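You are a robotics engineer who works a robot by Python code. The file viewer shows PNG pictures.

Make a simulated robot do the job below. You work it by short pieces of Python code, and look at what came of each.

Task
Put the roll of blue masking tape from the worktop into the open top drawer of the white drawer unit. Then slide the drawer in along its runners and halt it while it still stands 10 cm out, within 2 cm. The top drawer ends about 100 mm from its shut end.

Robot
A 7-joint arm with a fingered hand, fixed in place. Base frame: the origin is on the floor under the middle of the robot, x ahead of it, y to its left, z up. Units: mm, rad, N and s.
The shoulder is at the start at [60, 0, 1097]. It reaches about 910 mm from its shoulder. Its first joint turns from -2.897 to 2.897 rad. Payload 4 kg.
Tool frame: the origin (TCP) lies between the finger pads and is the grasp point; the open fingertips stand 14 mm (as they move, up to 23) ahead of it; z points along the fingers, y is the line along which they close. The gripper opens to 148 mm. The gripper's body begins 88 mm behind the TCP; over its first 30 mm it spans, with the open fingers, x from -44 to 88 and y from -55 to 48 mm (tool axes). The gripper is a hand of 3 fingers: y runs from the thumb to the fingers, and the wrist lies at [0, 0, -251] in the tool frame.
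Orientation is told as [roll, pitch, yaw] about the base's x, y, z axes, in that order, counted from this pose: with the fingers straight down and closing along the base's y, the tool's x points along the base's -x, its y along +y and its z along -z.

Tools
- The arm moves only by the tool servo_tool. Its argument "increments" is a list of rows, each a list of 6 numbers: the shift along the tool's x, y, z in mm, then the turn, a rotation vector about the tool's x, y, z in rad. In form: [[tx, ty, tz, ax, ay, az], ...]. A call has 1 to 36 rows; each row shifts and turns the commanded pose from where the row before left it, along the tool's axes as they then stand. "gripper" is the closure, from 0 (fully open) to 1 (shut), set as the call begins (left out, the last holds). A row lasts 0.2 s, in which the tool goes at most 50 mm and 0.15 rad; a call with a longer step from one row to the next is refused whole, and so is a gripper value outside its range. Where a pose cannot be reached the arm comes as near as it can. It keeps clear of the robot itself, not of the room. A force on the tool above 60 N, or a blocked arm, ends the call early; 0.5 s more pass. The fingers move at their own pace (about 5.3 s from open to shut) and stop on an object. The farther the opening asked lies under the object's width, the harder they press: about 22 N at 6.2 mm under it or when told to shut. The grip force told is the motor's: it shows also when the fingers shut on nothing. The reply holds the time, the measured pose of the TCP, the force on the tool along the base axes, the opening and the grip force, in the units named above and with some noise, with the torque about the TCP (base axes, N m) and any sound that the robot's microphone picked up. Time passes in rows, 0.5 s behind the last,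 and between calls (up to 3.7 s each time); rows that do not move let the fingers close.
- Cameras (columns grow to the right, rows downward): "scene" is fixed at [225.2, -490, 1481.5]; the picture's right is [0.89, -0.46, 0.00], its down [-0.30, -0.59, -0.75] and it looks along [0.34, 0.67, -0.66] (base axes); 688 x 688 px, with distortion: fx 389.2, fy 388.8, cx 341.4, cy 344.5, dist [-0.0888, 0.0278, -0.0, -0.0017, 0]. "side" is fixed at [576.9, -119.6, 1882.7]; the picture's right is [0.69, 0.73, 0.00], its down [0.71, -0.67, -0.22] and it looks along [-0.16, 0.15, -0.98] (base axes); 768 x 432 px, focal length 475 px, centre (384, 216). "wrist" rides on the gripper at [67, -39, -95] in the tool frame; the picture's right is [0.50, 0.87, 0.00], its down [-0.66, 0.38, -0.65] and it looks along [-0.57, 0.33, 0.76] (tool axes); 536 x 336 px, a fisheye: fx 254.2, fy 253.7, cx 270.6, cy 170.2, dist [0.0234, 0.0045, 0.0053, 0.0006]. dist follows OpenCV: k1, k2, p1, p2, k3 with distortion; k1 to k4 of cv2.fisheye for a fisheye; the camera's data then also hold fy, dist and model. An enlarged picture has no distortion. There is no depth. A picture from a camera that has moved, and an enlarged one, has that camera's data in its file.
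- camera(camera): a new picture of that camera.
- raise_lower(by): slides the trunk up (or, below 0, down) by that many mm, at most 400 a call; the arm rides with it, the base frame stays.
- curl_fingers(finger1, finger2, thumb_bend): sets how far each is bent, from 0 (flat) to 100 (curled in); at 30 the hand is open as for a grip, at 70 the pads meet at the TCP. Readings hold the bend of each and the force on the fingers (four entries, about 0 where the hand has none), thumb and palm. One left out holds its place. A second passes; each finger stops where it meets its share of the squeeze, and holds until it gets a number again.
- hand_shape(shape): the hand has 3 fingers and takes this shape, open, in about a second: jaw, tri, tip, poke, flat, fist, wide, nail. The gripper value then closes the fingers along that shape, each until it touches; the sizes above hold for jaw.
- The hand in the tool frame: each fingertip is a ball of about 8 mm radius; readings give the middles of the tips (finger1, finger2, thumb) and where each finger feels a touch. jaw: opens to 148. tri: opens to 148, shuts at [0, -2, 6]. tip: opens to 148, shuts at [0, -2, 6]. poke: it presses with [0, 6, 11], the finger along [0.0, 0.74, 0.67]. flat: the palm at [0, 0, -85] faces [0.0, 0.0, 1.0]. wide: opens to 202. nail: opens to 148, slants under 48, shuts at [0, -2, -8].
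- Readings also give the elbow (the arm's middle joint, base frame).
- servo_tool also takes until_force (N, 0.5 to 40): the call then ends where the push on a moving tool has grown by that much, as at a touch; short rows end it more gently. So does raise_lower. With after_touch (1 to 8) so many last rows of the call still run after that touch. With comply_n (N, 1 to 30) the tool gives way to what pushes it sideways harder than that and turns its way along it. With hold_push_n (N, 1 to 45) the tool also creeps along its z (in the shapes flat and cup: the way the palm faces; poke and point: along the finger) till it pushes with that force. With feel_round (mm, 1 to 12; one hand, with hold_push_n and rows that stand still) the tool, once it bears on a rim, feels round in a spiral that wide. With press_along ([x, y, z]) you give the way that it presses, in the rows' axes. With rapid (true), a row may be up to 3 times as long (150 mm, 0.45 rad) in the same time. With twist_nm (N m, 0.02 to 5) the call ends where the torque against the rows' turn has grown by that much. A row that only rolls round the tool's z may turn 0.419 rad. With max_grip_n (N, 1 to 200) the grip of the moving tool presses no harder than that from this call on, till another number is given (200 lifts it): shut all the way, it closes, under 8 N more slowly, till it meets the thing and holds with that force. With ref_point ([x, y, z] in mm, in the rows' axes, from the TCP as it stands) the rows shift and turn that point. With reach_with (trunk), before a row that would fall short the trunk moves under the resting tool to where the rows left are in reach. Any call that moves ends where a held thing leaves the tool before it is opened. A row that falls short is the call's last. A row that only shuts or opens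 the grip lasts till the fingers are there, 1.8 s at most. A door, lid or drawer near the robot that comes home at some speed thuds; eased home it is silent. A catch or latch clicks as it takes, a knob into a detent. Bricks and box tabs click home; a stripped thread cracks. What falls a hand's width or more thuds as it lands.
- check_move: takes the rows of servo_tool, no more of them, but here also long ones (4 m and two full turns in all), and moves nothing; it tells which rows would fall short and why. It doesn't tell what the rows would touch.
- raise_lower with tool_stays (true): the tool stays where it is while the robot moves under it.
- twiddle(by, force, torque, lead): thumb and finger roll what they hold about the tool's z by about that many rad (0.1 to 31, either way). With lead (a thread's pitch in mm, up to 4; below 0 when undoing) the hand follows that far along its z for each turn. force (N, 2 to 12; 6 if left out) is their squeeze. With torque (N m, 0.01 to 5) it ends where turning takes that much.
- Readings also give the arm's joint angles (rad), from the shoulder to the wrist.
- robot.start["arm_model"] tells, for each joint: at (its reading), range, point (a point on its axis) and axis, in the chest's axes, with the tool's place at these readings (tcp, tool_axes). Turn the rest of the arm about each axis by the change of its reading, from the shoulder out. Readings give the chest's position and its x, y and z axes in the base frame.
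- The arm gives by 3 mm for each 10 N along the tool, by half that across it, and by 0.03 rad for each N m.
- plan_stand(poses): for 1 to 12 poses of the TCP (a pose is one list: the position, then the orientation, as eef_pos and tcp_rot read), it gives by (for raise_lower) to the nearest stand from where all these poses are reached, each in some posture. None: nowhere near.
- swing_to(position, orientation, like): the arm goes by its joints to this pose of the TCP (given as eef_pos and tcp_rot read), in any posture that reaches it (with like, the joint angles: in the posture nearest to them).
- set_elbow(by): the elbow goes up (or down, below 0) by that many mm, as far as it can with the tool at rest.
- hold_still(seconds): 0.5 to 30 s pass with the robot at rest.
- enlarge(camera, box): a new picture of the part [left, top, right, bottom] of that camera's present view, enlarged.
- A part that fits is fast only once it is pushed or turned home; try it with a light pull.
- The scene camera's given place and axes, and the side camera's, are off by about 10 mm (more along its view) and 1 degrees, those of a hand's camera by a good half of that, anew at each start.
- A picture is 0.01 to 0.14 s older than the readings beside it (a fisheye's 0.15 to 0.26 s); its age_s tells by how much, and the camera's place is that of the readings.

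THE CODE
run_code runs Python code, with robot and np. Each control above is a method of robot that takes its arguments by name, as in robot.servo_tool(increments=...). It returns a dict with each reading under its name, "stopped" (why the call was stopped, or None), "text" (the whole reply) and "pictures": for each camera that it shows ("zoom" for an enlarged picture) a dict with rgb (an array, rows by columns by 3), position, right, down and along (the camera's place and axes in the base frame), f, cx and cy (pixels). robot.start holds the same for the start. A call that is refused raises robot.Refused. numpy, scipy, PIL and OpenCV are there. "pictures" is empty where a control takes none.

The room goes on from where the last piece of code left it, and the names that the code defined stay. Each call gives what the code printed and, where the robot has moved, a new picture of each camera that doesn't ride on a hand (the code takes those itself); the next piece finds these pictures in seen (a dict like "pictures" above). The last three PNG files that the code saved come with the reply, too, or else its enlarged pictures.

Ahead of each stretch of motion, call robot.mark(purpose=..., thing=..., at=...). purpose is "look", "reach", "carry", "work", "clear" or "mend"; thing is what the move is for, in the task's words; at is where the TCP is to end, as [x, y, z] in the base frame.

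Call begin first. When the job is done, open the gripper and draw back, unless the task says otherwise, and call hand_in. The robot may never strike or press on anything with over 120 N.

Request:
begin()

```text
The code runs in /workdir/runs/start0.
time: 0.0
eef_pos: [378.6, 254.7, 1102.3]
tcp_rot: [0.0, -0.001, -0.001]
force: [0.2, -0.3, 0.3]
torque: [0.03, 0.01, -0.01]
gripper_width: 147.8
grip_force: 0.0
shape: jaw
bend: [30.0, 30.0, 30.0]
finger forces: [0.0, 0.0, 0.0, 0.0, 0.0, 0.0]
fingertips: [[70.8, 41.2, 5.5], [-71.0, 40.7, 6.3], [0.3, -81.2, 6.2]]
joint angles: [-0.702, 0.162, -0.03, 1.737, 0.005, 1.243, -0.901]
elbow: [130.6, 57.3, 1421.9]
trunk travel left (down, up): [-532.0, 58.0]
chest position: [-0.5, 1.5, 1097.2]
chest axes: [[1.0, 0.0, 0.0], [0.0, 1.0, -0.0001], [0.0, 0.0001, 1.0]]
at 0 s; pictures: scene, side
```

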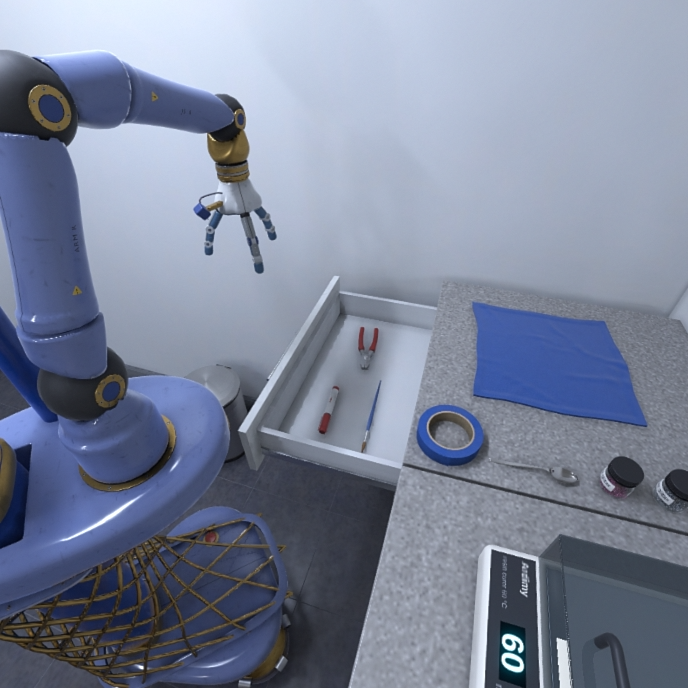

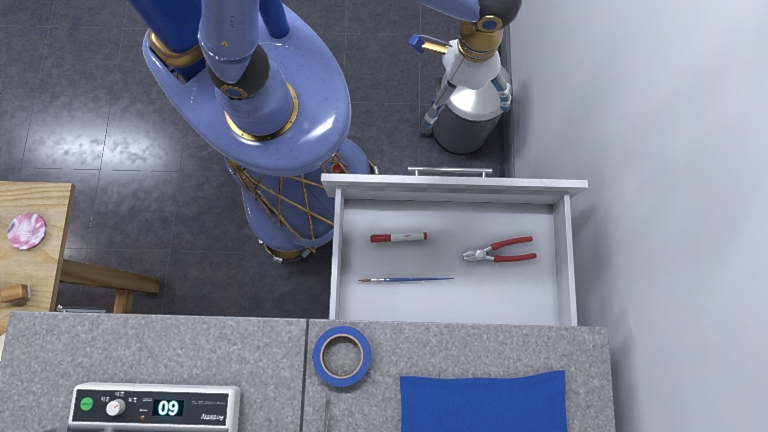

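```python
import numpy as np, cv2
from PIL import Image
print(robot.start.keys())
for k,v in robot.start.items():
    if k!='pictures' and k!='text': print(k, v)
for k,p in robot.start['pictures'].items():
    print(k, {a:(b if a!='rgb' else b.shape) for a,b in p.items()})
r=robot.camera(camera='wrist')
p=r['pictures']['wrist']
print({a:(b if a!='rgb' else b.shape) for a,b in p.items()})
Image.fromarray(p['rgb']).resize((1072,672),Image.LANCZOS).save('w0.png')
W0=p
```

```text
dict_keys(['stopped', 'text', 'time', 'eef_pos', 'tcp_rot', 'force', 'torque', 'gripper_width', 'grip_force', 'shape', 'bend', 'finger forces', 'fingertips', 'joint angles', 'elbow', 'trunk travel left (down, up)', 'chest position', 'chest axes', 'pictures', 'arm_model'])
stopped None
time 0.0
eef_pos [378.6, 254.7, 1102.3]
tcp_rot [0.0, -0.001, -0.001]
force [0.2, -0.3, 0.3]
torque [0.03, 0.01, -0.01]
gripper_width 147.8
grip_force 0.0
shape jaw
bend [30.0, 30.0, 30.0]
finger forces [0.0, 0.0, 0.0, 0.0, 0.0, 0.0]
fingertips [[70.8, 41.2, 5.5], [-71.0, 40.7, 6.3], [0.3, -81.2, 6.2]]
joint angles [-0.702, 0.162, -0.03, 1.737, 0.005, 1.243, -0.901]
elbow [130.6, 57.3, 1421.9]
trunk travel left (down, up) [-532.0, 58.0]
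chest position [-0.5, 1.5, 1097.2]
chest axes [[1.0, 0.0, 0.0], [0.0, 1.0, -0.0001], [0.0, 0.0001, 1.0]]
arm_model {'at': [-0.70145, 0.16249, -0.03002, 1.73713, 0.00506, 1.24215, -0.90059], 'range': [[-2.86234, 2.86234], [-1.46608, 2.05949], [-2.56563, 2.56563], [0.03491, 2.56563], [-2.86234, 2.86234], [-2.00713, 2.00713], [-3.00197, 3.00197]], 'point': [[60.0, -0.1, -161.7], [60.0, -0.1, 0.2], [72.4, 10.4, 99.9], [129.8, 57.4, 326.5], [215.6, 125.7, 327.6], [378.8, 255.0, 256.7], [378.8, 255.0, 186.7]], 'axis': [[0.0, 0.0001, -1.0], [-0.6454, 0.7639, 0.0001], [0.1235, 0.1042, 0.9869], [-0.6224, 0.7826, -0.0048], [0.7418, 0.588, -0.3227], [-0.6212, 0.7837, 0.0001], [0.0, 0.0001, -1.0]], 'slides': [False, False, False, False, False, False, False], 'tcp': [378.8, 255.0, 6.0], 'tool_axes': [[-1.0, -0.0001, 0.0], [-0.0001, 1.0, 0.0001], [0.0, 0.0001, -1.0]]}
scene {'position': array([ 225.2, -490. , 1481.5]), 'right': array([ 0.8888, -0.4583,  0.    ]), 'down': array([-0.3029, -0.5874, -0.7505]), 'along': array([ 0.3439,  0.667 , -0.6609]), 'f': 389.2, 'cx': 341.4, 'cy': 344.5, 'fy': 388.8, 'dist': array([-0.0888,  0.0278, -0.    , -0.0017,  0.    ]), 'model': 'radial', 'age_s': 0.111, 'rgb': (688, 688, 3)}
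wrist {'position': array([ 311.3,  216.3, 1196.2]), 'right': array([-5.00e-01,  8.66e-01, -1.00e-04]), 'down': array([0.6545, 0.378 , 0.6549]), 'along': array([ 0.5671,  0.3273, -0.7558]), 'f': 254.2, 'cx': 270.6, 'cy': 170.2, 'fy': 253.7, 'dist': array([0.0234, 0.0045, 0.0053, 0.0006]), 'model': 'fisheye', 'age_s': 0.209, 'rgb': (336, 536, 3)}
side {'position': array([ 576.9, -119.6, 1882.7]), 'right': array([0.6869, 0.7268, 0.    ]), 'down': array([ 0.7088, -0.6699, -0.2208]), 'along': array([-0.1605,  0.1517, -0.9753]), 'f': 475.4, 'cx': 384.0, 'cy': 216.0, 'age_s': 0.074, 'rgb': (432, 768, 3)}
{'position': array([ 311.3,  216.3, 1196.2]), 'right': array([-5.00e-01,  8.66e-01, -1.00e-04]), 'down': array([0.6545, 0.378 , 0.6549]), 'along': array([ 0.5671,  0.3273, -0.7558]), 'f': 254.2, 'cx': 270.6, 'cy': 170.2, 'fy': 253.7, 'dist': array([0.0234, 0.0045, 0.0053, 0.0006]), 'model': 'fisheye', 'age_s': 0.209, 'rgb': (336, 536, 3)}
at 0 s; pictures: w0.png
```

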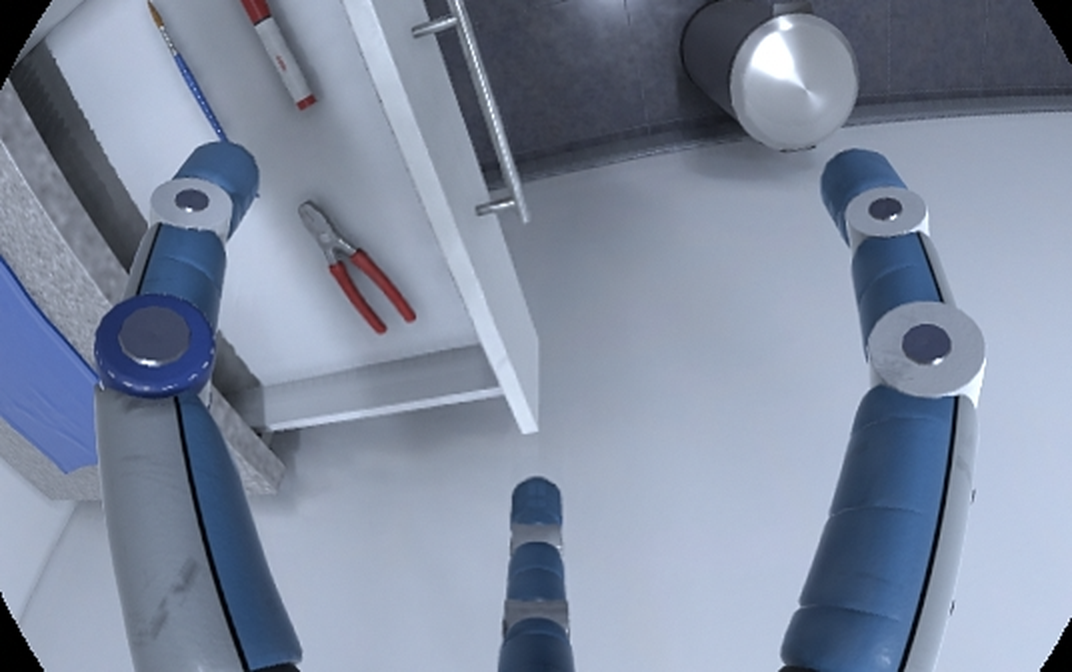

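```python
S0=robot.start['pictures']['scene']; D0=robot.start['pictures']['side']
def enl(cam,box,name):
    r=robot.enlarge(camera=cam,box=box)
    p=r['pictures']['zoom']
    print(name,{a:(b if a!='rgb' else b.shape) for a,b in p.items()})
    Image.fromarray(p['rgb']).save(name+'.png')
    return p
Z1=enl('scene',[220,250,500,530],'z1')
Z2=enl('side',[300,140,630,410],'z2')
```

```text
z1 {'position': array([ 225.2, -490. , 1481.5]), 'right': array([ 0.8888, -0.4583,  0.    ]), 'down': array([-0.3029, -0.5874, -0.7505]), 'along': array([ 0.3439,  0.667 , -0.6609]), 'f': 926.9, 'cx': 296.1, 'cy': 230.0, 'age_s': 0.111, 'rgb': (688, 688, 3)}
z2 {'position': array([ 576.9, -119.6, 1882.7]), 'right': array([0.6869, 0.7268, 0.    ]), 'down': array([ 0.7088, -0.6699, -0.2208]), 'along': array([-0.1605,  0.1517, -0.9753]), 'f': 760.7, 'cx': 254.4, 'cy': 121.6, 'age_s': 0.074, 'rgb': (432, 768, 3)}
at 0 s; pictures: z1.png, z2.png
```

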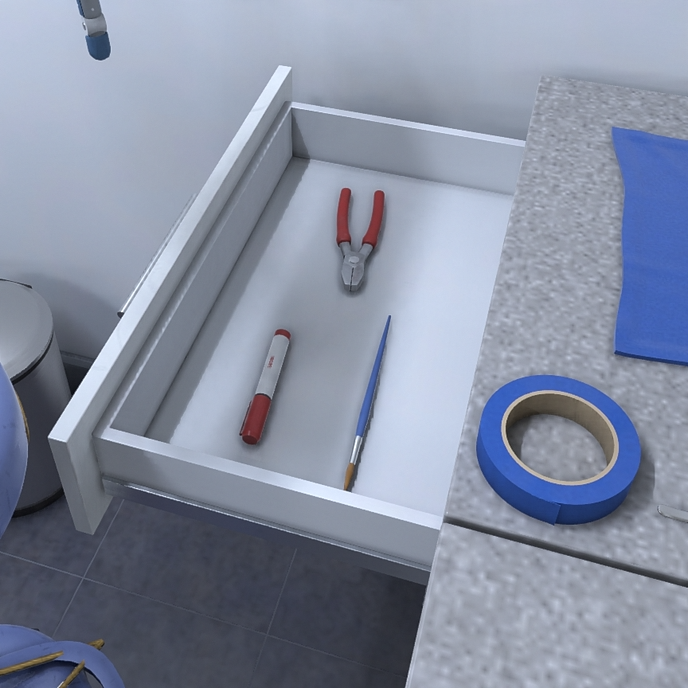

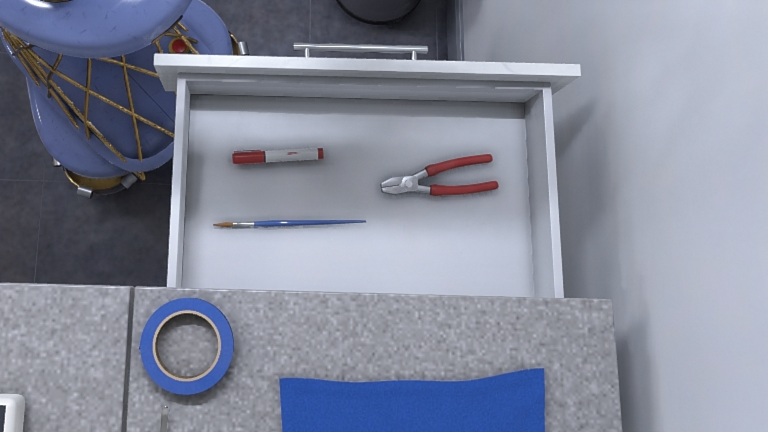

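```python
from scipy.spatial.transform import Rotation as Rot
def ray(p,u,v):
    fx=p['f']; fy=p.get('fy',fx)
    K=np.array([[fx,0,p['cx']],[0,fy,p['cy']],[0,0,1.]])
    pt=np.array([[[u,v]]],float)
    if p.get('model')=='fisheye':
        x,y=cv2.fisheye.undistortPoints(pt,K,np.array(p['dist'],float))[0,0]
    elif p.get('model')=='radial':
        x,y=cv2.undistortPoints(pt,K,np.array(p['dist'],float))[0,0]
    else:
        x,y=(u-p['cx'])/fx,(v-p['cy'])/fy
    d=x*np.array(p['right'])+y*np.array(p['down'])+np.array(p['along'])
    return np.array(p['position'],float),d/np.linalg.norm(d)
def proj(p,X):
    X=np.atleast_2d(np.array(X,float))-p['position']
    c=np.stack([X@p['right'],X@p['down'],X@p['along']],1)
    fx=p['f']; fy=p.get('fy',fx)
    K=np.array([[fx,0,p['cx']],[0,fy,p['cy']],[0,0,1.]])
    if p.get('model')=='fisheye':
        return cv2.fisheye.projectPoints(c[None],np.zeros(3),np.zeros(3),K,np.array(p['dist'],float))[0][0]
    d=np.array(p['dist'],float) if p.get('model')=='radial' else np.zeros(5)
    return cv2.projectPoints(c,np.zeros(3),np.zeros(3),K,d)[0][:,0]
def tri(*rays):
    A=np.zeros((3,3));b=np.zeros(3)
    for o,d in rays:
        M=np.eye(3)-np.outer(d,d);A+=M;b+=M@o
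    X=np.linalg.solve(A,b)
    return X,[round(float(np.linalg.norm(np.cross(X-o,d))),1) for o,d in rays]
def onz(p,u,v,z):
    o,d=ray(p,u,v); return o+d*(z-o[2])/d[2]
np.set_printoptions(precision=1,suppress=True)
pairs={'front near outer top':((48,438),(154,54)),'front near inner top':((66,441),(154,66)),
'front far outer top':((279,66),(580,65)),'front far inner top':((292,68),(581,76)),
'worktop far corner':((541,76),(611,299)),'worktop near corner':((444,518),(134,287)),
'brush tip':((390,316),(366,221)),'plier tip':((351,291),(381,187)),'cloth a':((612,127),(544,368)),'cloth b':((615,353),(280,378)),'tape c':((560,439),(186,346))}
for k,(a,b) in pairs.items():
    print(k,*tri(ray(Z1,*a),ray(Z2,*b)))
Z3=enl('scene',[400,385,500,485],'z3')
Z4=enl('side',[280,315,410,395],'z4')
```

```text
front near outer top [248.8  -0.  868.9] [5.5, 5.5]
front near inner top [261.4 -11.4 870.5] [4.6, 4.6]
front far outer top [665.8 420.5 867.1] [4.3, 4.3]
front far inner top [677.7 409.1 867.2] [4.8, 4.8]
worktop far corner [888.5 194.7 913.5] [4.3, 4.3]
worktop near corner [ 470.9 -225.8  913.6] [4.2, 4.2]
brush tip [617.4  66.3 768.6] [5.4, 5.4]
plier tip [598.2 117.  769.7] [6.3, 6.3]
cloth a [883.3  72.  920.6] [3.7, 3.7]
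cloth b [ 672.8 -168.2  919.3] [4.1, 4.1]
tape c [ 567.6 -223.4  939.4] [3.9, 3.9]
z3 {'position': array([ 225.2, -490. , 1481.5]), 'right': array([ 0.9, -0.5,  0. ]), 'down': array([-0.3, -0.6, -0.8]), 'along': array([ 0.3,  0.7, -0.7]), 'f': 2566.9, 'cx': -387.8, 'cy': -266.5, 'age_s': 0.111, 'rgb': (688, 688, 3)}
z4 {'position': array([ 576.9, -119.6, 1882.7]), 'right': array([0.7, 0.7, 0. ]), 'down': array([ 0.7, -0.7, -0.2]), 'along': array([-0.2,  0.2, -1. ]), 'f': 2567.2, 'cx': 594.6, 'cy': -534.6, 'age_s': 0.074, 'rgb': (432, 768, 3)}
at 0 s; pictures: z3.png, z4.png
```

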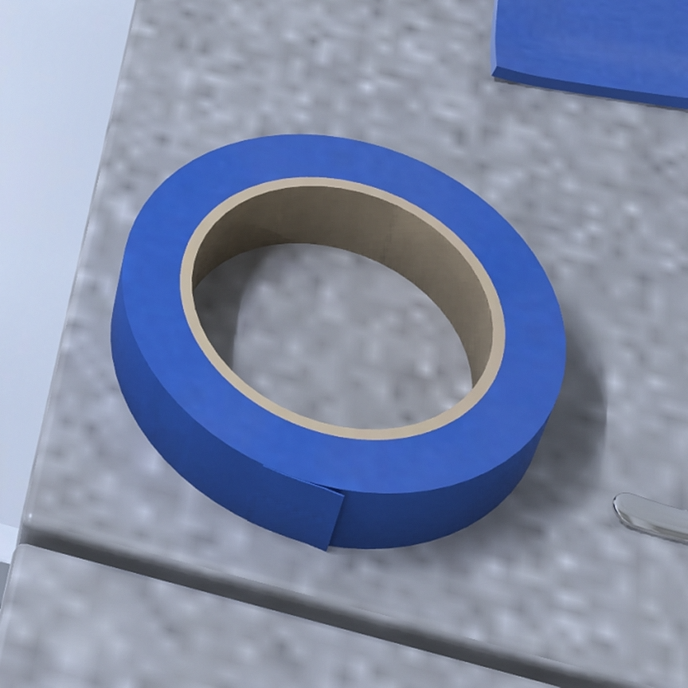

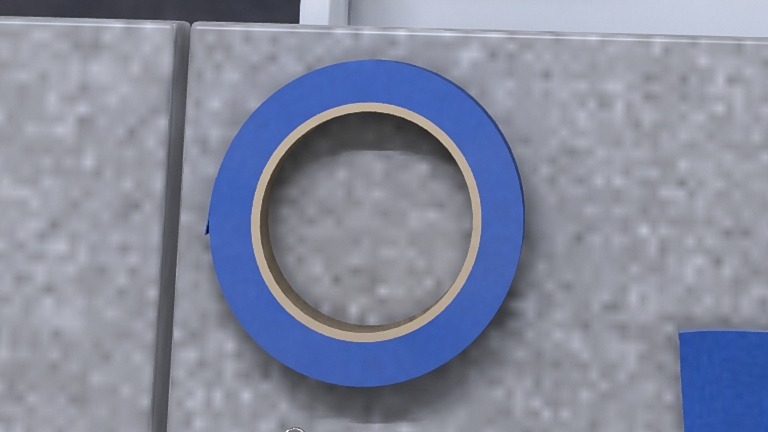

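```python
np.set_printoptions(precision=3,suppress=True)
def enl(cam,box,name,save=True):
    p=robot.enlarge(camera=cam,box=box)['pictures']['zoom']
    if save: Image.fromarray(p['rgb']).save(name+'.png')
    return p
R0=np.diag([-1.,1,-1])
def Rtool(rpy): return Rot.from_euler('xyz',rpy).as_matrix()@R0
st=robot.start
tips0=np.array(st['eef_pos'])+np.array(st['fingertips'])@Rtool(st['tcp_rot']).T
print(tips0)
Z5=enl('scene',[185,175,295,285],'z5',False)
Z6=enl('side',[385,45,555,141],'z6',False)
def mark(p,X,name,scale=1):
    im=p['rgb'].copy()
    if scale!=1: im=cv2.resize(im,None,fx=scale,fy=scale,interpolation=cv2.INTER_CUBIC)
    for u,v in proj(p,X):
        cv2.drawMarker(im,(int(round((u+.5)*scale-.5)),int(round((v+.5)*scale-.5))),(255,0,0),cv2.MARKER_CROSS,9,1)
    Image.fromarray(im).save(name+'.png')
mark(Z5,tips0,'z5');mark(Z6,tips0,'z6');mark(W0,tips0,'w0',2)
print(proj(Z5,tips0),proj(Z6,tips0),proj(W0,tips0))
```

```text
[[ 307.847  295.971 1096.729]
 [ 449.647  295.329 1096.071]
 [ 378.225  173.5   1096.1  ]]
[[135.537 473.778]
 [527.16  391.677]
 [441.648 589.176]] [[284.331  45.061]
 [535.644 280.38 ]
 [191.156 354.871]] [[424.909  89.012]
 [269.605 245.392]
 [117.161  87.827]]
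at 0 s; pictures: z5.png, z6.png, w0.png
```

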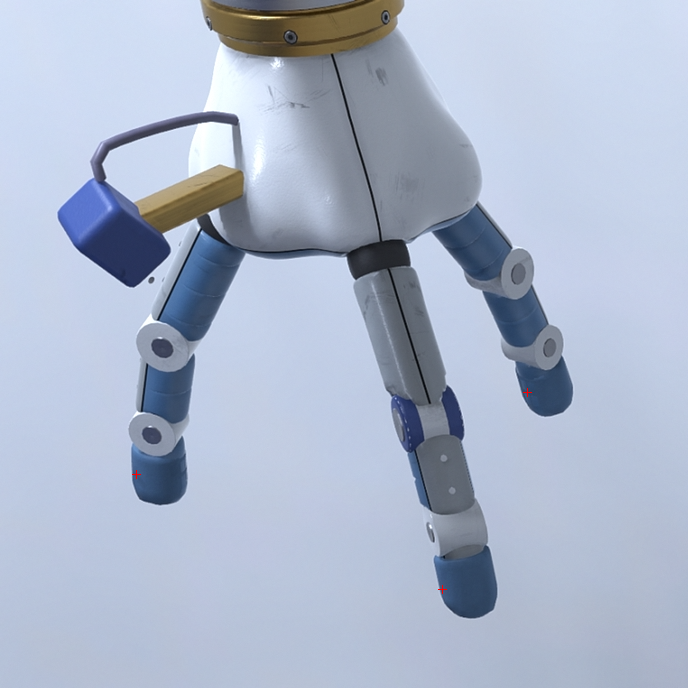

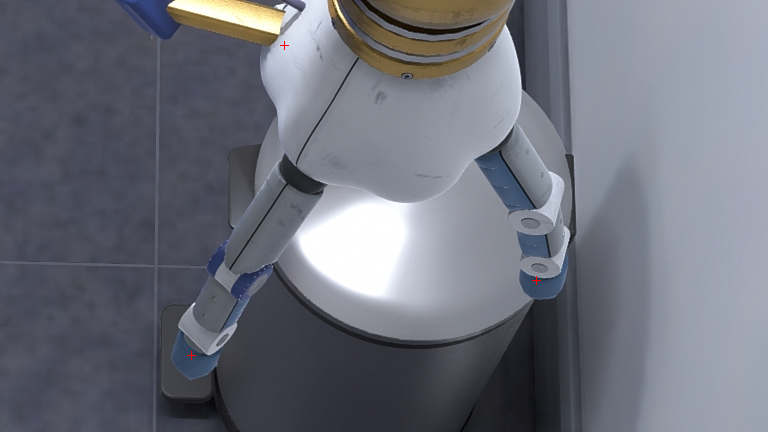

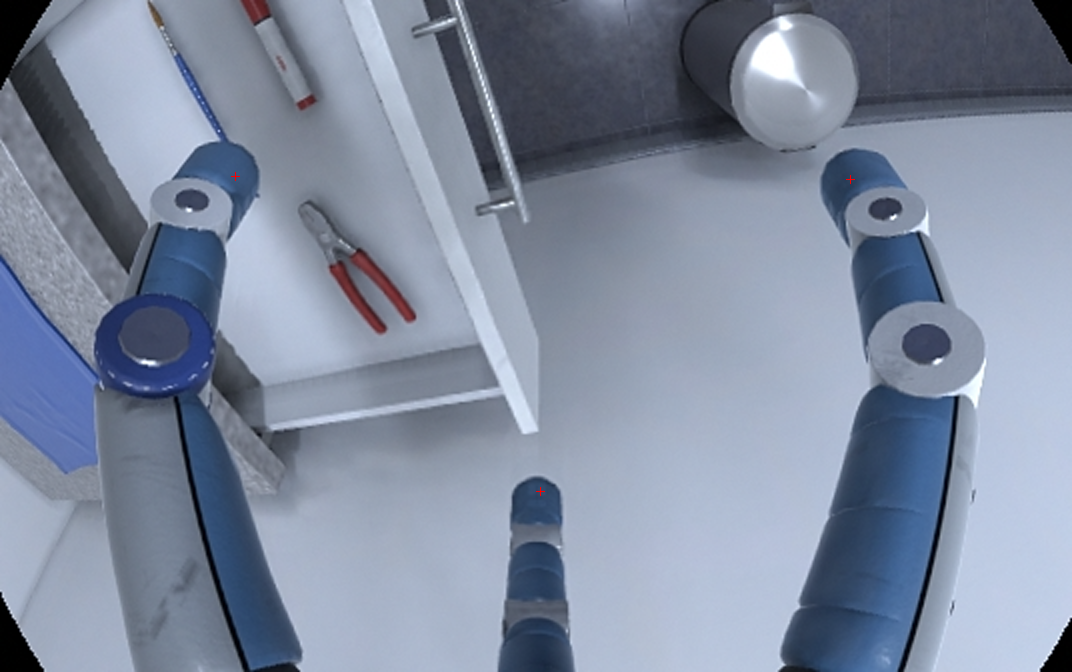

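```python
Za=enl('scene',[230,395,320,485],'za',False)
Zb=enl('scene',[310,260,450,400],'zb',False)
Zc=enl('side',[305,155,433,227],'zc',False)
Zd=enl('side',[475,155,603,227],'zd',False)
Ze=enl('side',[505,290,633,362],'ze',False)
Image.fromarray(np.hstack([Za['rgb'],Zb['rgb']])).save('a.png')
Image.fromarray(np.vstack([Zc['rgb'],Zd['rgb']])).save('b.png')
Image.fromarray(Ze['rgb']).save('c.png')
```

```text
at 0 s; pictures: a.png, b.png, c.png
```

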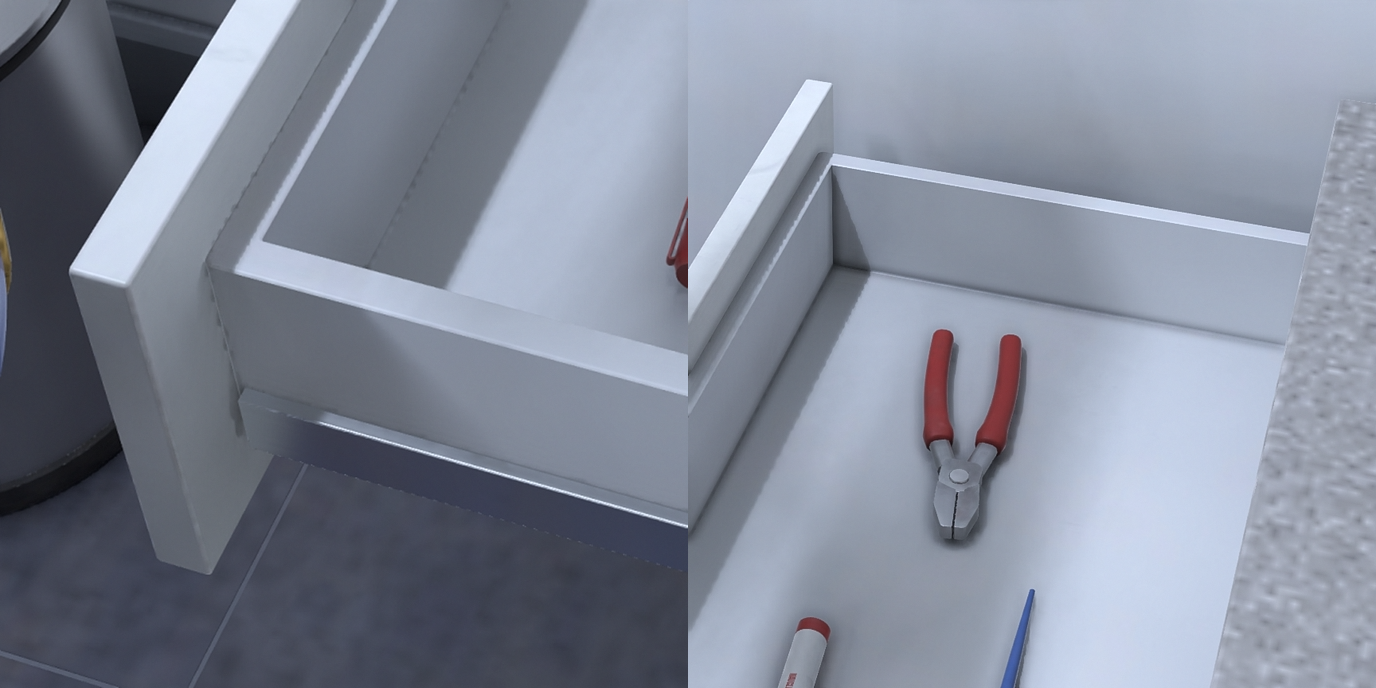

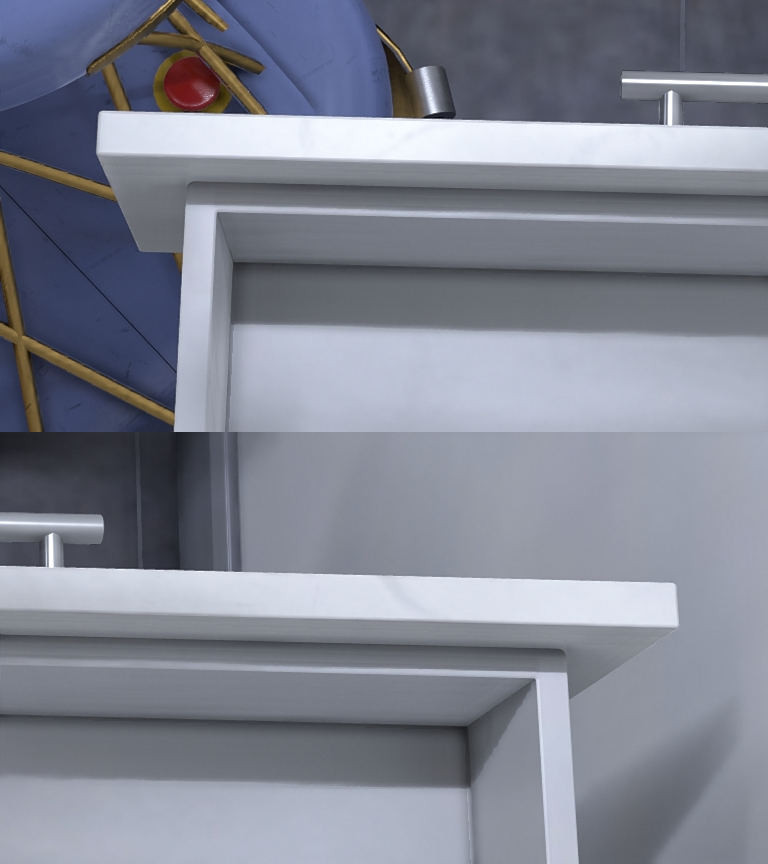

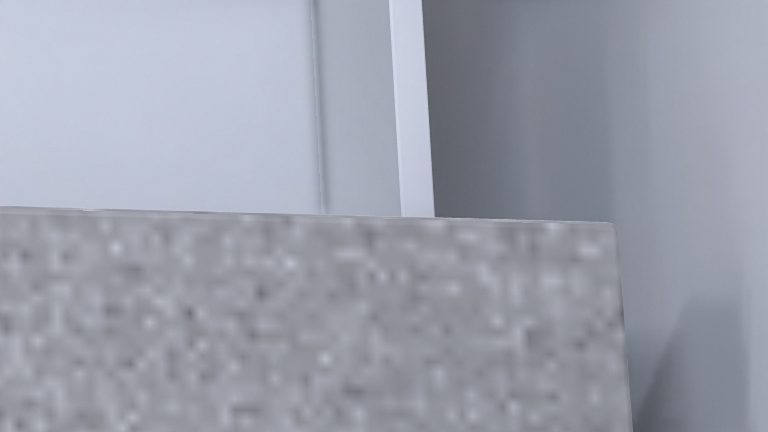

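```python
ims=[robot.camera(camera='wrist')['pictures']['wrist']['rgb'].astype(float) for i in range(6)]
Wm=np.mean(ims,0)
def crop(im,box,s,name,gamma=1):
    l,t,r,b=box
    c=np.clip(255*(im[t:b,l:r]/255.)**gamma,0,255).astype(np.uint8)
    Image.fromarray(c).resize(((r-l)*s,(b-t)*s),Image.BICUBIC).save(name+'.png')
crop(Wm,(90,150,290,270),6,'a',0.8)
crop(Wm,(0,0,140,150),6,'b',0.8)
crop(Wm,(130,0,290,180),5,'c',0.8)
```

```text
at 0 s; pictures: a.png, b.png, c.png
```

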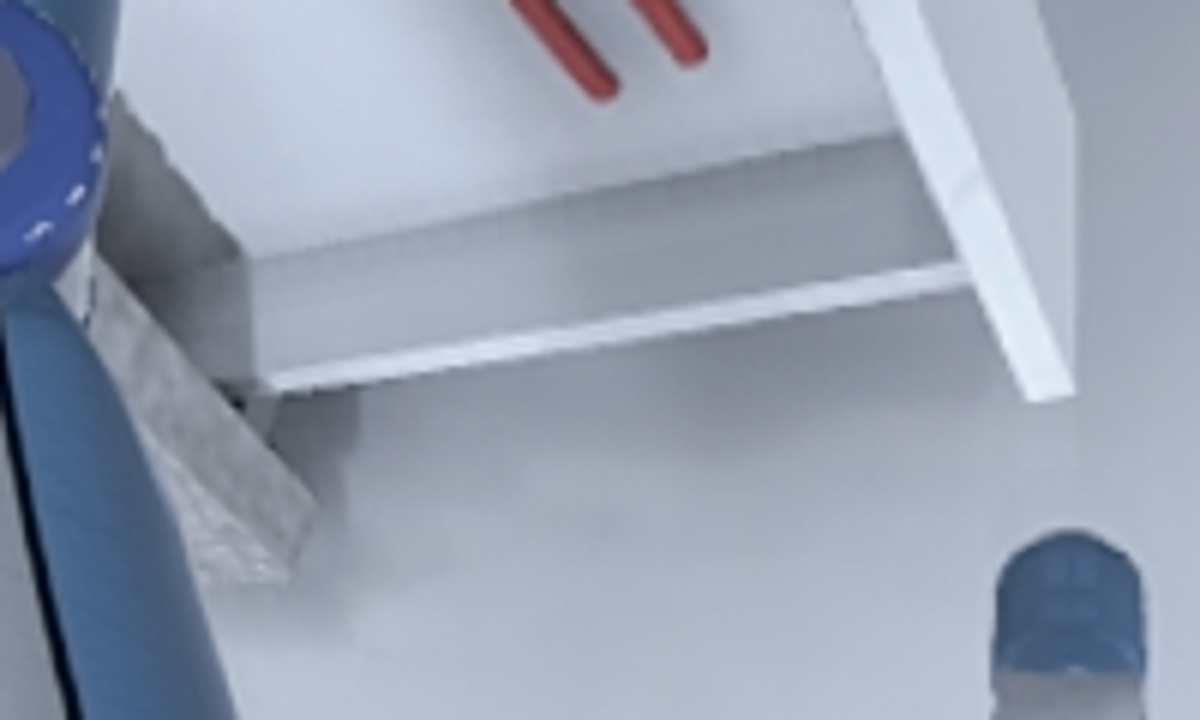

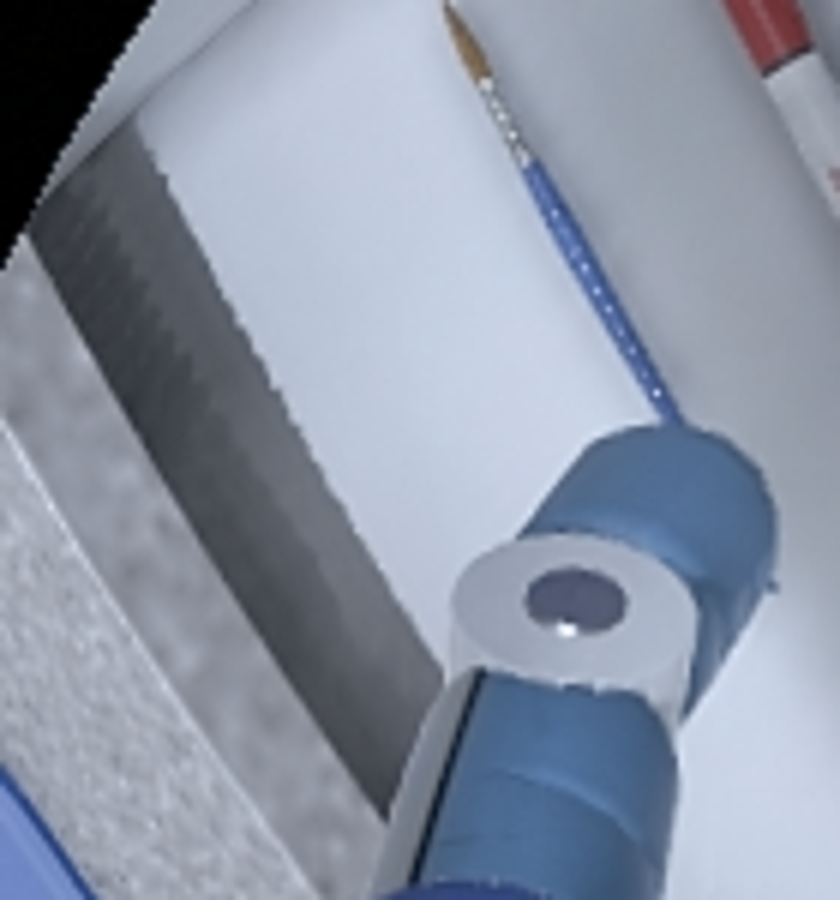

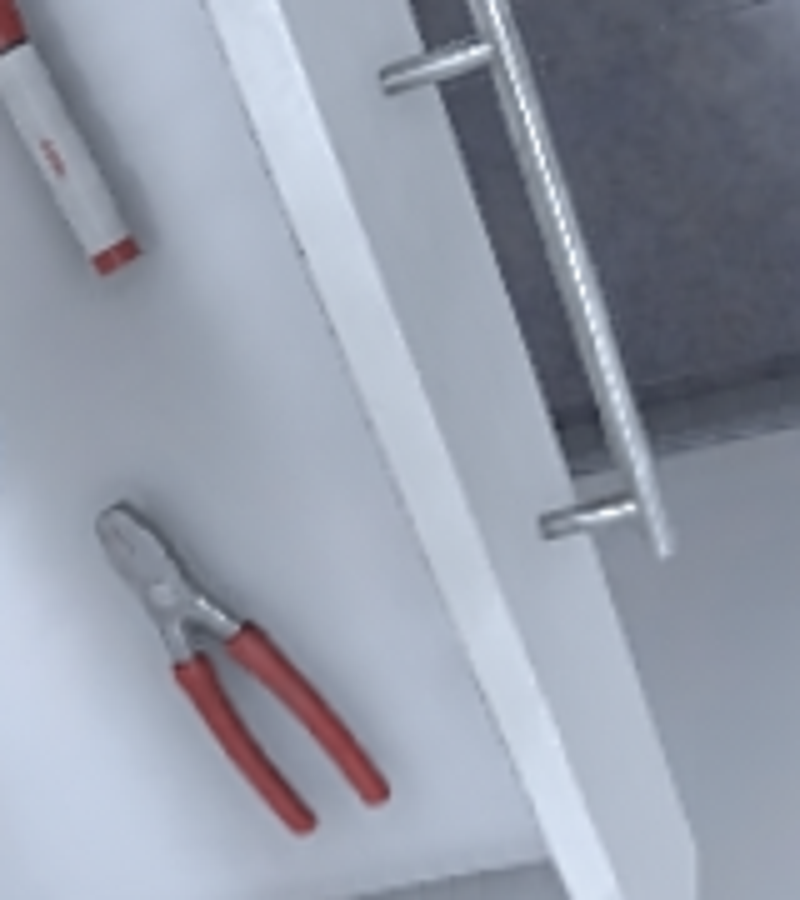

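```python
from scipy.optimize import least_squares
def cr(o,s,u,v): return (o[0]+(u+.5)/s-.5,o[1]+(v+.5)/s-.5)
ca=lambda u,v:cr((90,150),6,u,v); cb=lambda u,v:cr((0,0),6,u,v); cc=lambda u,v:cr((130,0),5,u,v)
# drawer frame: U along the front (to the left), V into the unit
par0=dict(th=np.radians(45.2),u0=175,u1=770,vo=176,vi=194,zt=868,zb=730,ub0=215,ub1=730,vb=206,zbt=840,zf=765,uw0=172,uw1=765,vw=493,zw=913,zwb=875,uh0=375,uh1=570,vh=140,zh=810)
pts={'nOT':('u0','vo','zt'),'nIT':('u0','vi','zt'),'nOB':('u0','vo','zb'),'nIB':('u0','vi','zb'),
'fOT':('u1','vo','zt'),'fIT':('u1','vi','zt'),'fOB':('u1','vo','zb'),
'bnT':('ub0','vb','zbt'),'bnB':('ub0','vb','zf'),'bfT':('ub1','vb','zbt'),'bfB':('ub1','vb','zf'),
'wf':('uw1','vw','zw'),'wfb':('uw1','vw','zwb'),'wn':('uw0','vw','zw'),'hn':('uh0','vh','zh'),'hf':('uh1','vh','zh')}
free={'pivot':[630,150,775],'btip':[617,66,768],'tape':[567,-223,939],'clothb':[672,-168,919],'ph1':[700,270,770],'ph2':[730,240,770],'bhair':[450,-110,770]}
known={'f1':tips0[0],'f2':tips0[1],'th':tips0[2]}
obs=[('scene',Za,'nOT',(70,272),2),('scene',Za,'nIT',(128,285),2),('scene',Za,'nOB',(158,563),2),('scene',Za,'nIB',(210,575),2),('scene',Za,'bnT',(263,241),2),
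('scene',Zb,'fOT',(119,79),1.5),('scene',Zb,'fIT',(144,83),1.5),('scene',Zb,'bfT',(144,164),1.5),('scene',Zb,'bfB',(145,264),1.5),('scene',Zb,'wf',(652,98),2),('scene',Zb,'pivot',(271,475),1.5),('scene',Zb,'btip',(344,591),1.5),
('scene',Zb,'ph1',(255,335),3),('scene',Zb,'ph2',(322,340),3),
('scene',Z3,'tape',(343,307),3),('scene',Z3,'clothb',(497,67),3),('scene',Z3,'wn',(22,524),5),
('side',Zc,'nOT',(99,111),2),('side',Zc,'nIT',(96,153),2),('side',Zc,'nIB',(139,251),2),('side',Zc,'bnT',(217,211),2),('side',Zc,'bnB',(233,262),2),('side',Zc,'hn',(622,85),2),
('side',Zd,'fOT',(677,151),2),('side',Zd,'fIT',(679,196),2),('side',Zd,'bfT',(536,247),2),('side',Zd,'bfB',(467,294),2),('side',Zd,'hf',(102,97),2),('side',Ze,'wf',(615,222),2),
('side',Z4,'tape',(366,222),2),('side',Z4,'clothb',(679,332),2),('side',Z4,'wn',(190,22),4),('side',Z2,'pivot',(409,184),1.2),('side',Z2,'btip',(366,221),1.2),('side',Z2,'ph1',(491,158),1.5),('side',Z2,'ph2',(497,185),1.5),('side',Z2,'bhair',(213,226),1.5),
('wrist',W0,'fOT',ca(1076,394),.6),('wrist',W0,'fIT',ca(1028,402),.6),('wrist',W0,'fOB',ca(1076,118),1),('wrist',W0,'wf',ca(290,582),1),('wrist',W0,'wfb',ca(318,508),1),
('wrist',W0,'ph2',ca(607,95),1),('wrist',W0,'ph1',ca(694,59),1),('wrist',W0,'pivot',cc(162,597),.8),('wrist',W0,'hf',cc(666,555),.8),('wrist',W0,'bhair',cb(446,3),1),
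('scene',Z5,'f1',(161,479),5),('scene',Z5,'f2',(549,391),5),('scene',Z5,'th',(470,590),5),
('side',Z6,'f2',(542,277),5),('side',Z6,'th',(195,354),5),
('wrist',W0,'f1',(427,92),4),('wrist',W0,'f2',(268,249),3),('wrist',W0,'th',(112,88),4)]
def frame(th): return np.array([np.cos(th),np.sin(th),0]),np.array([np.sin(th),-np.cos(th),0])
def corr(p,c):
    # c: shift and turn in the camera's own axes
    A=np.stack([p['right'],p['down'],p['along']],1)
    A2=A@Rot.from_rotvec(c[3:]).as_matrix()
    q=dict(p); q['position']=np.array(p['position'])+A@c[:3]; q['right'],q['down'],q['along']=A2.T
    return q
cams=['scene','side','wrist']
sig={'scene':[7,7,12,.012,.012,.012],'side':[7,7,12,.012,.012,.012],'wrist':[3.5,3.5,6,.007,.007,.007]}
def solveBA():
    pk=list(par0);fk=list(free)
    def unpack(x):
        C={c:x[6*i:6*i+6]*np.array(sig[c]) for i,c in enumerate(cams)}
        P=dict(zip(pk,x[18:18+len(pk)]))
        U,V=frame(P['th'])
        X={k:P[a]*U+P[b]*V+np.array([0,0,P[c]]) for k,(a,b,c) in pts.items()}
        X.update({k:x[18+len(pk)+3*i:21+len(pk)+3*i] for i,k in enumerate(fk)});X.update(known)
        return C,P,X
    def res(x):
        C,P,X=unpack(x); r=list(x[:18])
        for c,p,k,uv,s in obs: r+=list((proj(corr(p,C[c]),X[k])[0]-uv)/s)
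        return np.array(r)
    x0=np.r_[np.zeros(18),[par0[k] for k in pk],np.array([free[k] for k in fk]).ravel()]
    s=least_squares(res,x0,x_scale='jac')
    C,P,X=unpack(s.x); sd=np.sqrt(np.diag(np.linalg.pinv(s.jac.T@s.jac)))
    print('cost',s.cost,len(s.fun))
    for c in cams: print(c,C[c])
    print({k:(round(float(P[k]),3 if k=='th' else 1),round(float(sd[18+i]),3 if k=='th' else 1)) for i,k in enumerate(pk)})
    U,V=frame(P['th'])
    for k in fk: print(k,X[k],'uv',round(X[k]@U,1),round(X[k]@V,1))
    for o,r in zip(obs,s.fun[18:].reshape(-1,2)):
        if np.abs(r).max()>1.5: print('res',o[0],o[2],r)
    return C,P,X
C,P,X=solveBA()
U,V=frame(P['th'])
```

```text
cost 6.919132625606153 128
scene [-8.982  0.534 -4.037 -0.001 -0.     0.008]
side [-2.848 -1.702  2.81  -0.003  0.001  0.003]
wrist [ 0.056 -1.707  2.832 -0.002  0.008 -0.006]
{'th': (0.784, 0.005), 'u0': (173.5, 2.3), 'u1': (765.2, 3.5), 'vo': (170.1, 2.6), 'vi': (186.6, 2.6), 'zt': (867.5, 2.7), 'zb': (727.7, 3.8), 'ub0': (216.0, 2.1), 'ub1': (723.2, 3.3), 'vb': (199.3, 2.7), 'zbt': (837.1, 3.0), 'zf': (761.7, 3.7), 'uw0': (171.3, 2.5), 'uw1': (765.1, 3.5), 'vw': (487.3, 3.6), 'zw': (911.1, 2.9), 'zwb': (874.9, 4.2), 'uh0': (370.7, 1.9), 'uh1': (569.9, 2.4), 'vh': (131.1, 2.7), 'zh': (796.6, 4.4)}
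pivot [617.052 150.067 775.88 ] uv 542.9 329.5
btip [613.062  67.538 763.43 ] uv 481.8 385.1
tape [ 563.365 -222.02   934.84 ] uv 242.1 555.0
clothb [ 668.159 -168.368  917.623] uv 354.2 591.1
ph1 [674.463 267.006 768.845] uv 666.1 287.3
ph2 [707.57  243.865 768.955] uv 673.2 327.0
bhair [463.879 -99.306 764.29 ] uv 258.3 397.9
at 0 s; pictures: none, as the robot has not moved
```

```python
Zv=np.array([0,0,1.])
def W(u,v,z): return u*U+v*V+z*Zv
def uvz(x): x=np.array(x); return np.array([x@U,x@V,x[2]])
def onplane(p,uv,n,c):
    o,d=ray(p,*uv); return o+d*(c-o@n)/(d@n)
w=corr(W0,C['wrist'])
for q in [(281,395),(268,440)]: print('panel outer edge',uvz(onplane(w,ca(*q),U,766)))
for q in [(251,398),(246,412)]: print('panel inner edge',uvz(onplane(w,ca(*q),U,748)))
# tape size
def circ(Q):
    A=np.c_[2*Q[:,:2],np.ones(len(Q))]; s=np.linalg.lstsq(A,(Q[:,:2]**2).sum(1),rcond=None)[0]
    return s[:2],np.sqrt(s[2]+s[0]**2+s[1]**2)
z4=corr(Z4,C['side']); z3=corr(Z3,C['scene'])
print(circ(np.array([onz(z4,*q,934.8) for q in [(209,222),(370,59),(521,222),(362,387)]])))
print(circ(np.array([onz(z3,*q,934.8) for q in [(121,275),(300,134),(566,350),(380,493)]])))
a=onz(z3,343,494,934.8); print('flap top',a, [ (z,onz(z3,328,551,z)[:2]-a[:2]) for z in (908,910,912)])
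def ortho(p,u0,u1,v0,v1,z,s=2):
    uu,vv=np.meshgrid(np.arange(u0,u1,1/s),np.arange(v0,v1,1/s))
    Q=uu.reshape(-1,1)*U+vv.reshape(-1,1)*V+z*Zv
    m=proj(p,Q).reshape(*uu.shape,2).astype(np.float32)
    im=cv2.remap(p['rgb'],m[...,0],m[...,1],cv2.INTER_CUBIC)
    for u in range(int(np.ceil(u0/50))*50,u1,50):
        cv2.line(im,(int((u-u0)*s),0),(int((u-u0)*s),12),(255,255,0),1);cv2.putText(im,str(u),(int((u-u0)*s)+2,24),0,.4,(255,255,0))
    for v in range(int(np.ceil(v0/50))*50,v1,50):
        cv2.line(im,(0,int((v-v0)*s)),(12,int((v-v0)*s)),(255,255,0),1);cv2.putText(im,str(v),(14,int((v-v0)*s)+4),0,.4,(255,255,0))
    return im
Zf=enl('side',[320,180,600,338],'zf',False)
im=ortho(corr(Zf,C['side']),200,760,190,540,767)
uc,vc=570,420; yaw=np.radians(-15)
pix=lambda u,v:(int((u-200)*2),int((v-190)*2))
cv2.circle(im,pix(uc,vc),118,(0,0,255),1)
for a in (150,30,-90):
    d=np.array([np.cos(np.radians(a)+yaw),np.sin(np.radians(a)+yaw),0])*76
    cv2.circle(im,pix(uc+d@U,vc+d@V),20,(0,160,0),1)
cv2.line(im,pix(200,487),pix(760,487),(255,0,0),1)
Image.fromarray(im).save('a.png')
```

```text
panel outer edge [766.    539.138 806.571]
panel outer edge [766.    535.323 832.813]
panel inner edge [748.    535.808 823.472]
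panel inner edge [748.    535.094 831.439]
(array([ 562.79 , -221.968]), np.float64(55.53182458539106))
(array([ 563.734, -220.569]), np.float64(55.80251883148903))
flap top [ 527.903 -264.887  934.8  ] [(908, array([1.513, 0.05 ])), (910, array([ 0.423, -0.728])), (912, array([-0.667, -1.506]))]
at 0 s; pictures: a.png
```

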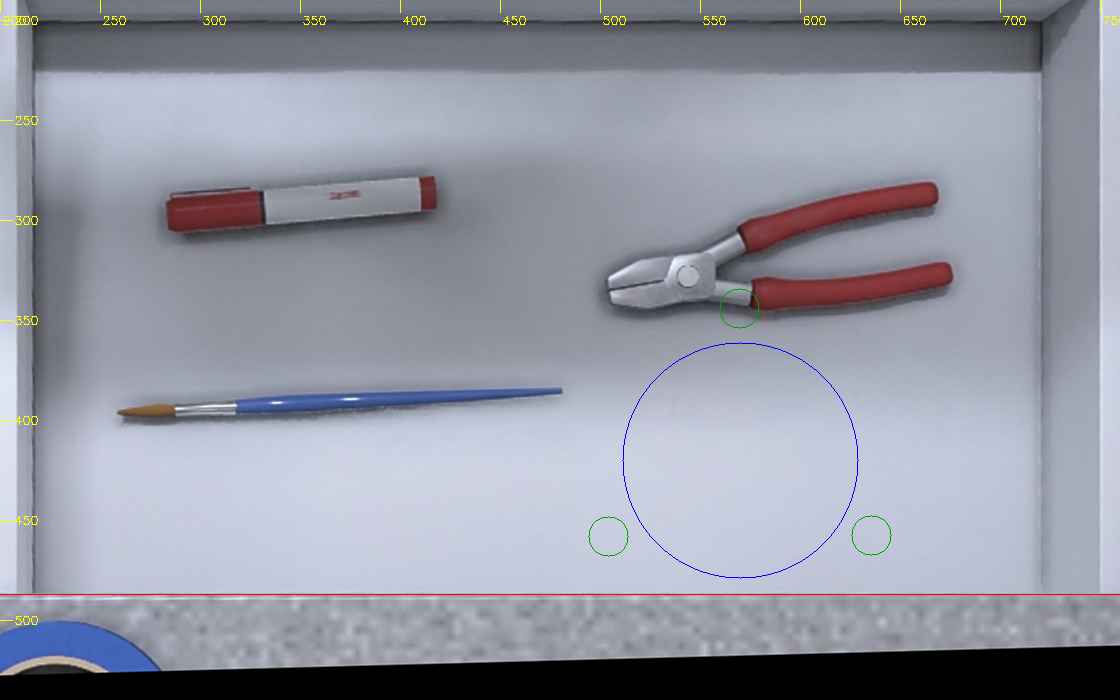

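```python
last=robot.start
def pose(r=None):
    r=r or last
    return np.array(r['eef_pos'],float),Rtool(r['tcp_rot'])
def rows_from(ps,Rs):
    out=[]
    for i in range(len(ps)-1):
        out.append(list(Rs[i].T@(ps[i+1]-ps[i]))+list(Rot.from_matrix(Rs[i].T@Rs[i+1]).as_rotvec()))
    return [[float(a) for a in r] for r in out]
def bez(cp,t):
    cp=[np.array(c,float) for c in cp]
    while len(cp)>1: cp=[(1-t)*a+t*b for a,b in zip(cp[:-1],cp[1:])]
    return cp[0]
def path(cps,R1,n,start=None,turn=(0,1)):
    p0,Ra=start or pose()
    tt=np.linspace(0,1,400); Q=np.array([bez([p0]+list(cps),t) for t in tt])
    L=np.r_[0,np.cumsum(np.linalg.norm(np.diff(Q,axis=0),axis=1))]
    rv=Rot.from_matrix(Ra.T@R1).as_rotvec()
    ps=[];Rs=[]
    for i in range(n+1):
        x=i/n; s=x*x*(3-2*x)
        ps.append(np.array([np.interp(s*L[-1],L,Q[:,k]) for k in range(3)]))
        y=np.clip((x-turn[0])/(turn[1]-turn[0]),0,1); y=y*y*(3-2*y)
        Rs.append(Ra@Rot.from_rotvec(rv*y).as_matrix())
    return ps,Rs
def go(rows,**k):
    global last
    last=robot.servo_tool(increments=rows,**k)
    print(last['text']); print('uvz',uvz(last['eef_pos']))
    return last
YAW=np.radians(-14); RG=Rtool([0,0,YAW])
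print(robot.plan_stand(poses=[[563.3,-221.5,937,0,0,YAW],list(W(545,427,788))+[0,0,YAW],list(W(545,412,980))+[0,0,YAW]])['text'])
tgt=np.array([563.3,-221.5,985])
ps,Rs=path([[563.3,-221.5,1090],tgt],RG,18)
rows=rows_from(ps,Rs); print(np.linalg.norm(np.array(rows)[:,:3],axis=1).max())
print(robot.check_move(increments=rows)['text'])
```

```text
by: None
45.3834862443756
every row is in reach
fingertips at the last pose, as now bent (base frame): [[505.0, -164.0, 979.0], [643.0, -198.0, 979.0], [544.0, -301.0, 979.0]]
at 0 s; pictures: scene, side
```

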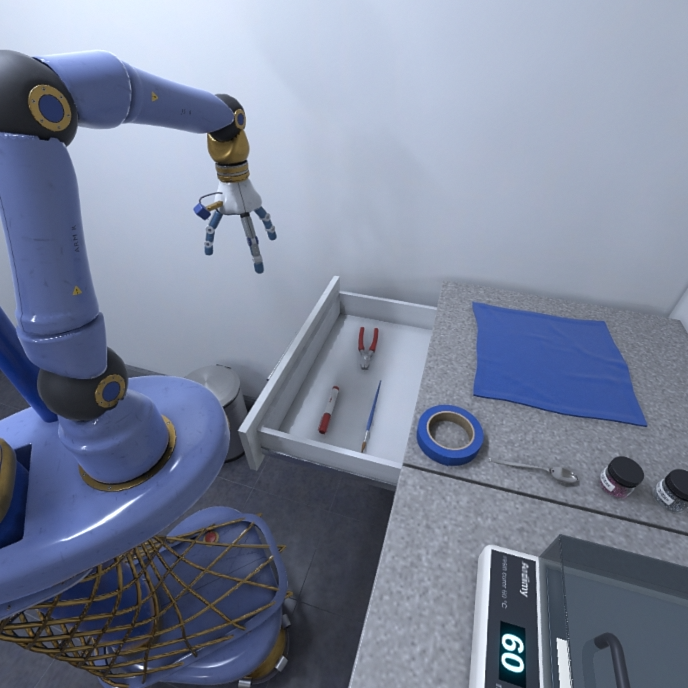

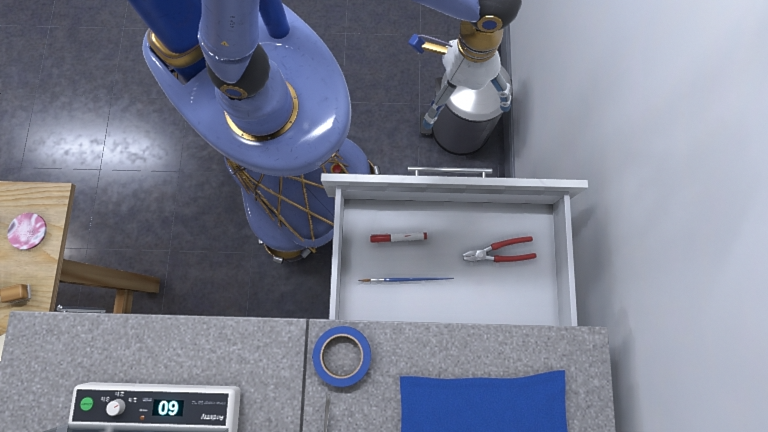

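```python
p0,Ra=pose()
def chk(pl):
    ps=[pose()[0]]+[p for p,R in pl]; Rs=[pose()[1]]+[R for p,R in pl]
    return robot.check_move(increments=rows_from(ps,Rs))['text']
for q in [np.array([563.3,-221.5,937]),W(545,427,788),W(545,412,980),W(530,412,900),W(530,427,788),W(500,427,788),W(480,412,950)]:
    print(uvz(q),robot.plan_stand(poses=[[float(a) for a in q]+[0,0,YAW]])['text'],'|',chk([(q,RG)]))
am=robot.start['arm_model']; pp=np.array(am['point'])
print(np.linalg.norm(pp[3]-pp[1]),np.linalg.norm(pp[5]-pp[3]))
```

```text
[242.409 554.623 937.   ] by: 0.0 | every row is in reach
fingertips at the last pose, as now bent (base frame): [[505.0, -164.0, 932.0], [643.0, -198.0, 931.0], [544.0, -300.0, 932.0]]
[545. 427. 788.] by: None | every row is in reach
fingertips at the last pose, as now bent (base frame): [[628.0, 140.0, 782.0], [766.0, 106.0, 782.0], [668.0, 4.0, 782.0]]
[545. 412. 980.] by: None | every row is in reach
fingertips at the last pose, as now bent (base frame): [[618.0, 151.0, 974.0], [756.0, 117.0, 974.0], [657.0, 14.0, 974.0]]
[530. 412. 900.] by: 0.0 | every row is in reach
fingertips at the last pose, as now bent (base frame): [[607.0, 140.0, 894.0], [745.0, 106.0, 894.0], [647.0, 4.0, 894.0]]
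[530. 427. 788.] by: 0.0 | every row is in reach
fingertips at the last pose, as now bent (base frame): [[618.0, 130.0, 782.0], [756.0, 95.0, 782.0], [657.0, -7.0, 782.0]]
[500. 427. 788.] by: 0.0 | every row is in reach
fingertips at the last pose, as now bent (base frame): [[597.0, 108.0, 782.0], [734.0, 74.0, 782.0], [636.0, -28.0, 782.0]]
[480. 412. 950.] by: 0.0 | every row is in reach
fingertips at the last pose, as now bent (base frame): [[572.0, 105.0, 944.0], [710.0, 71.0, 944.0], [611.0, -32.0, 944.0]]
338.6000295333714 325.45168612253343
at 0 s; pictures: scene, side
```

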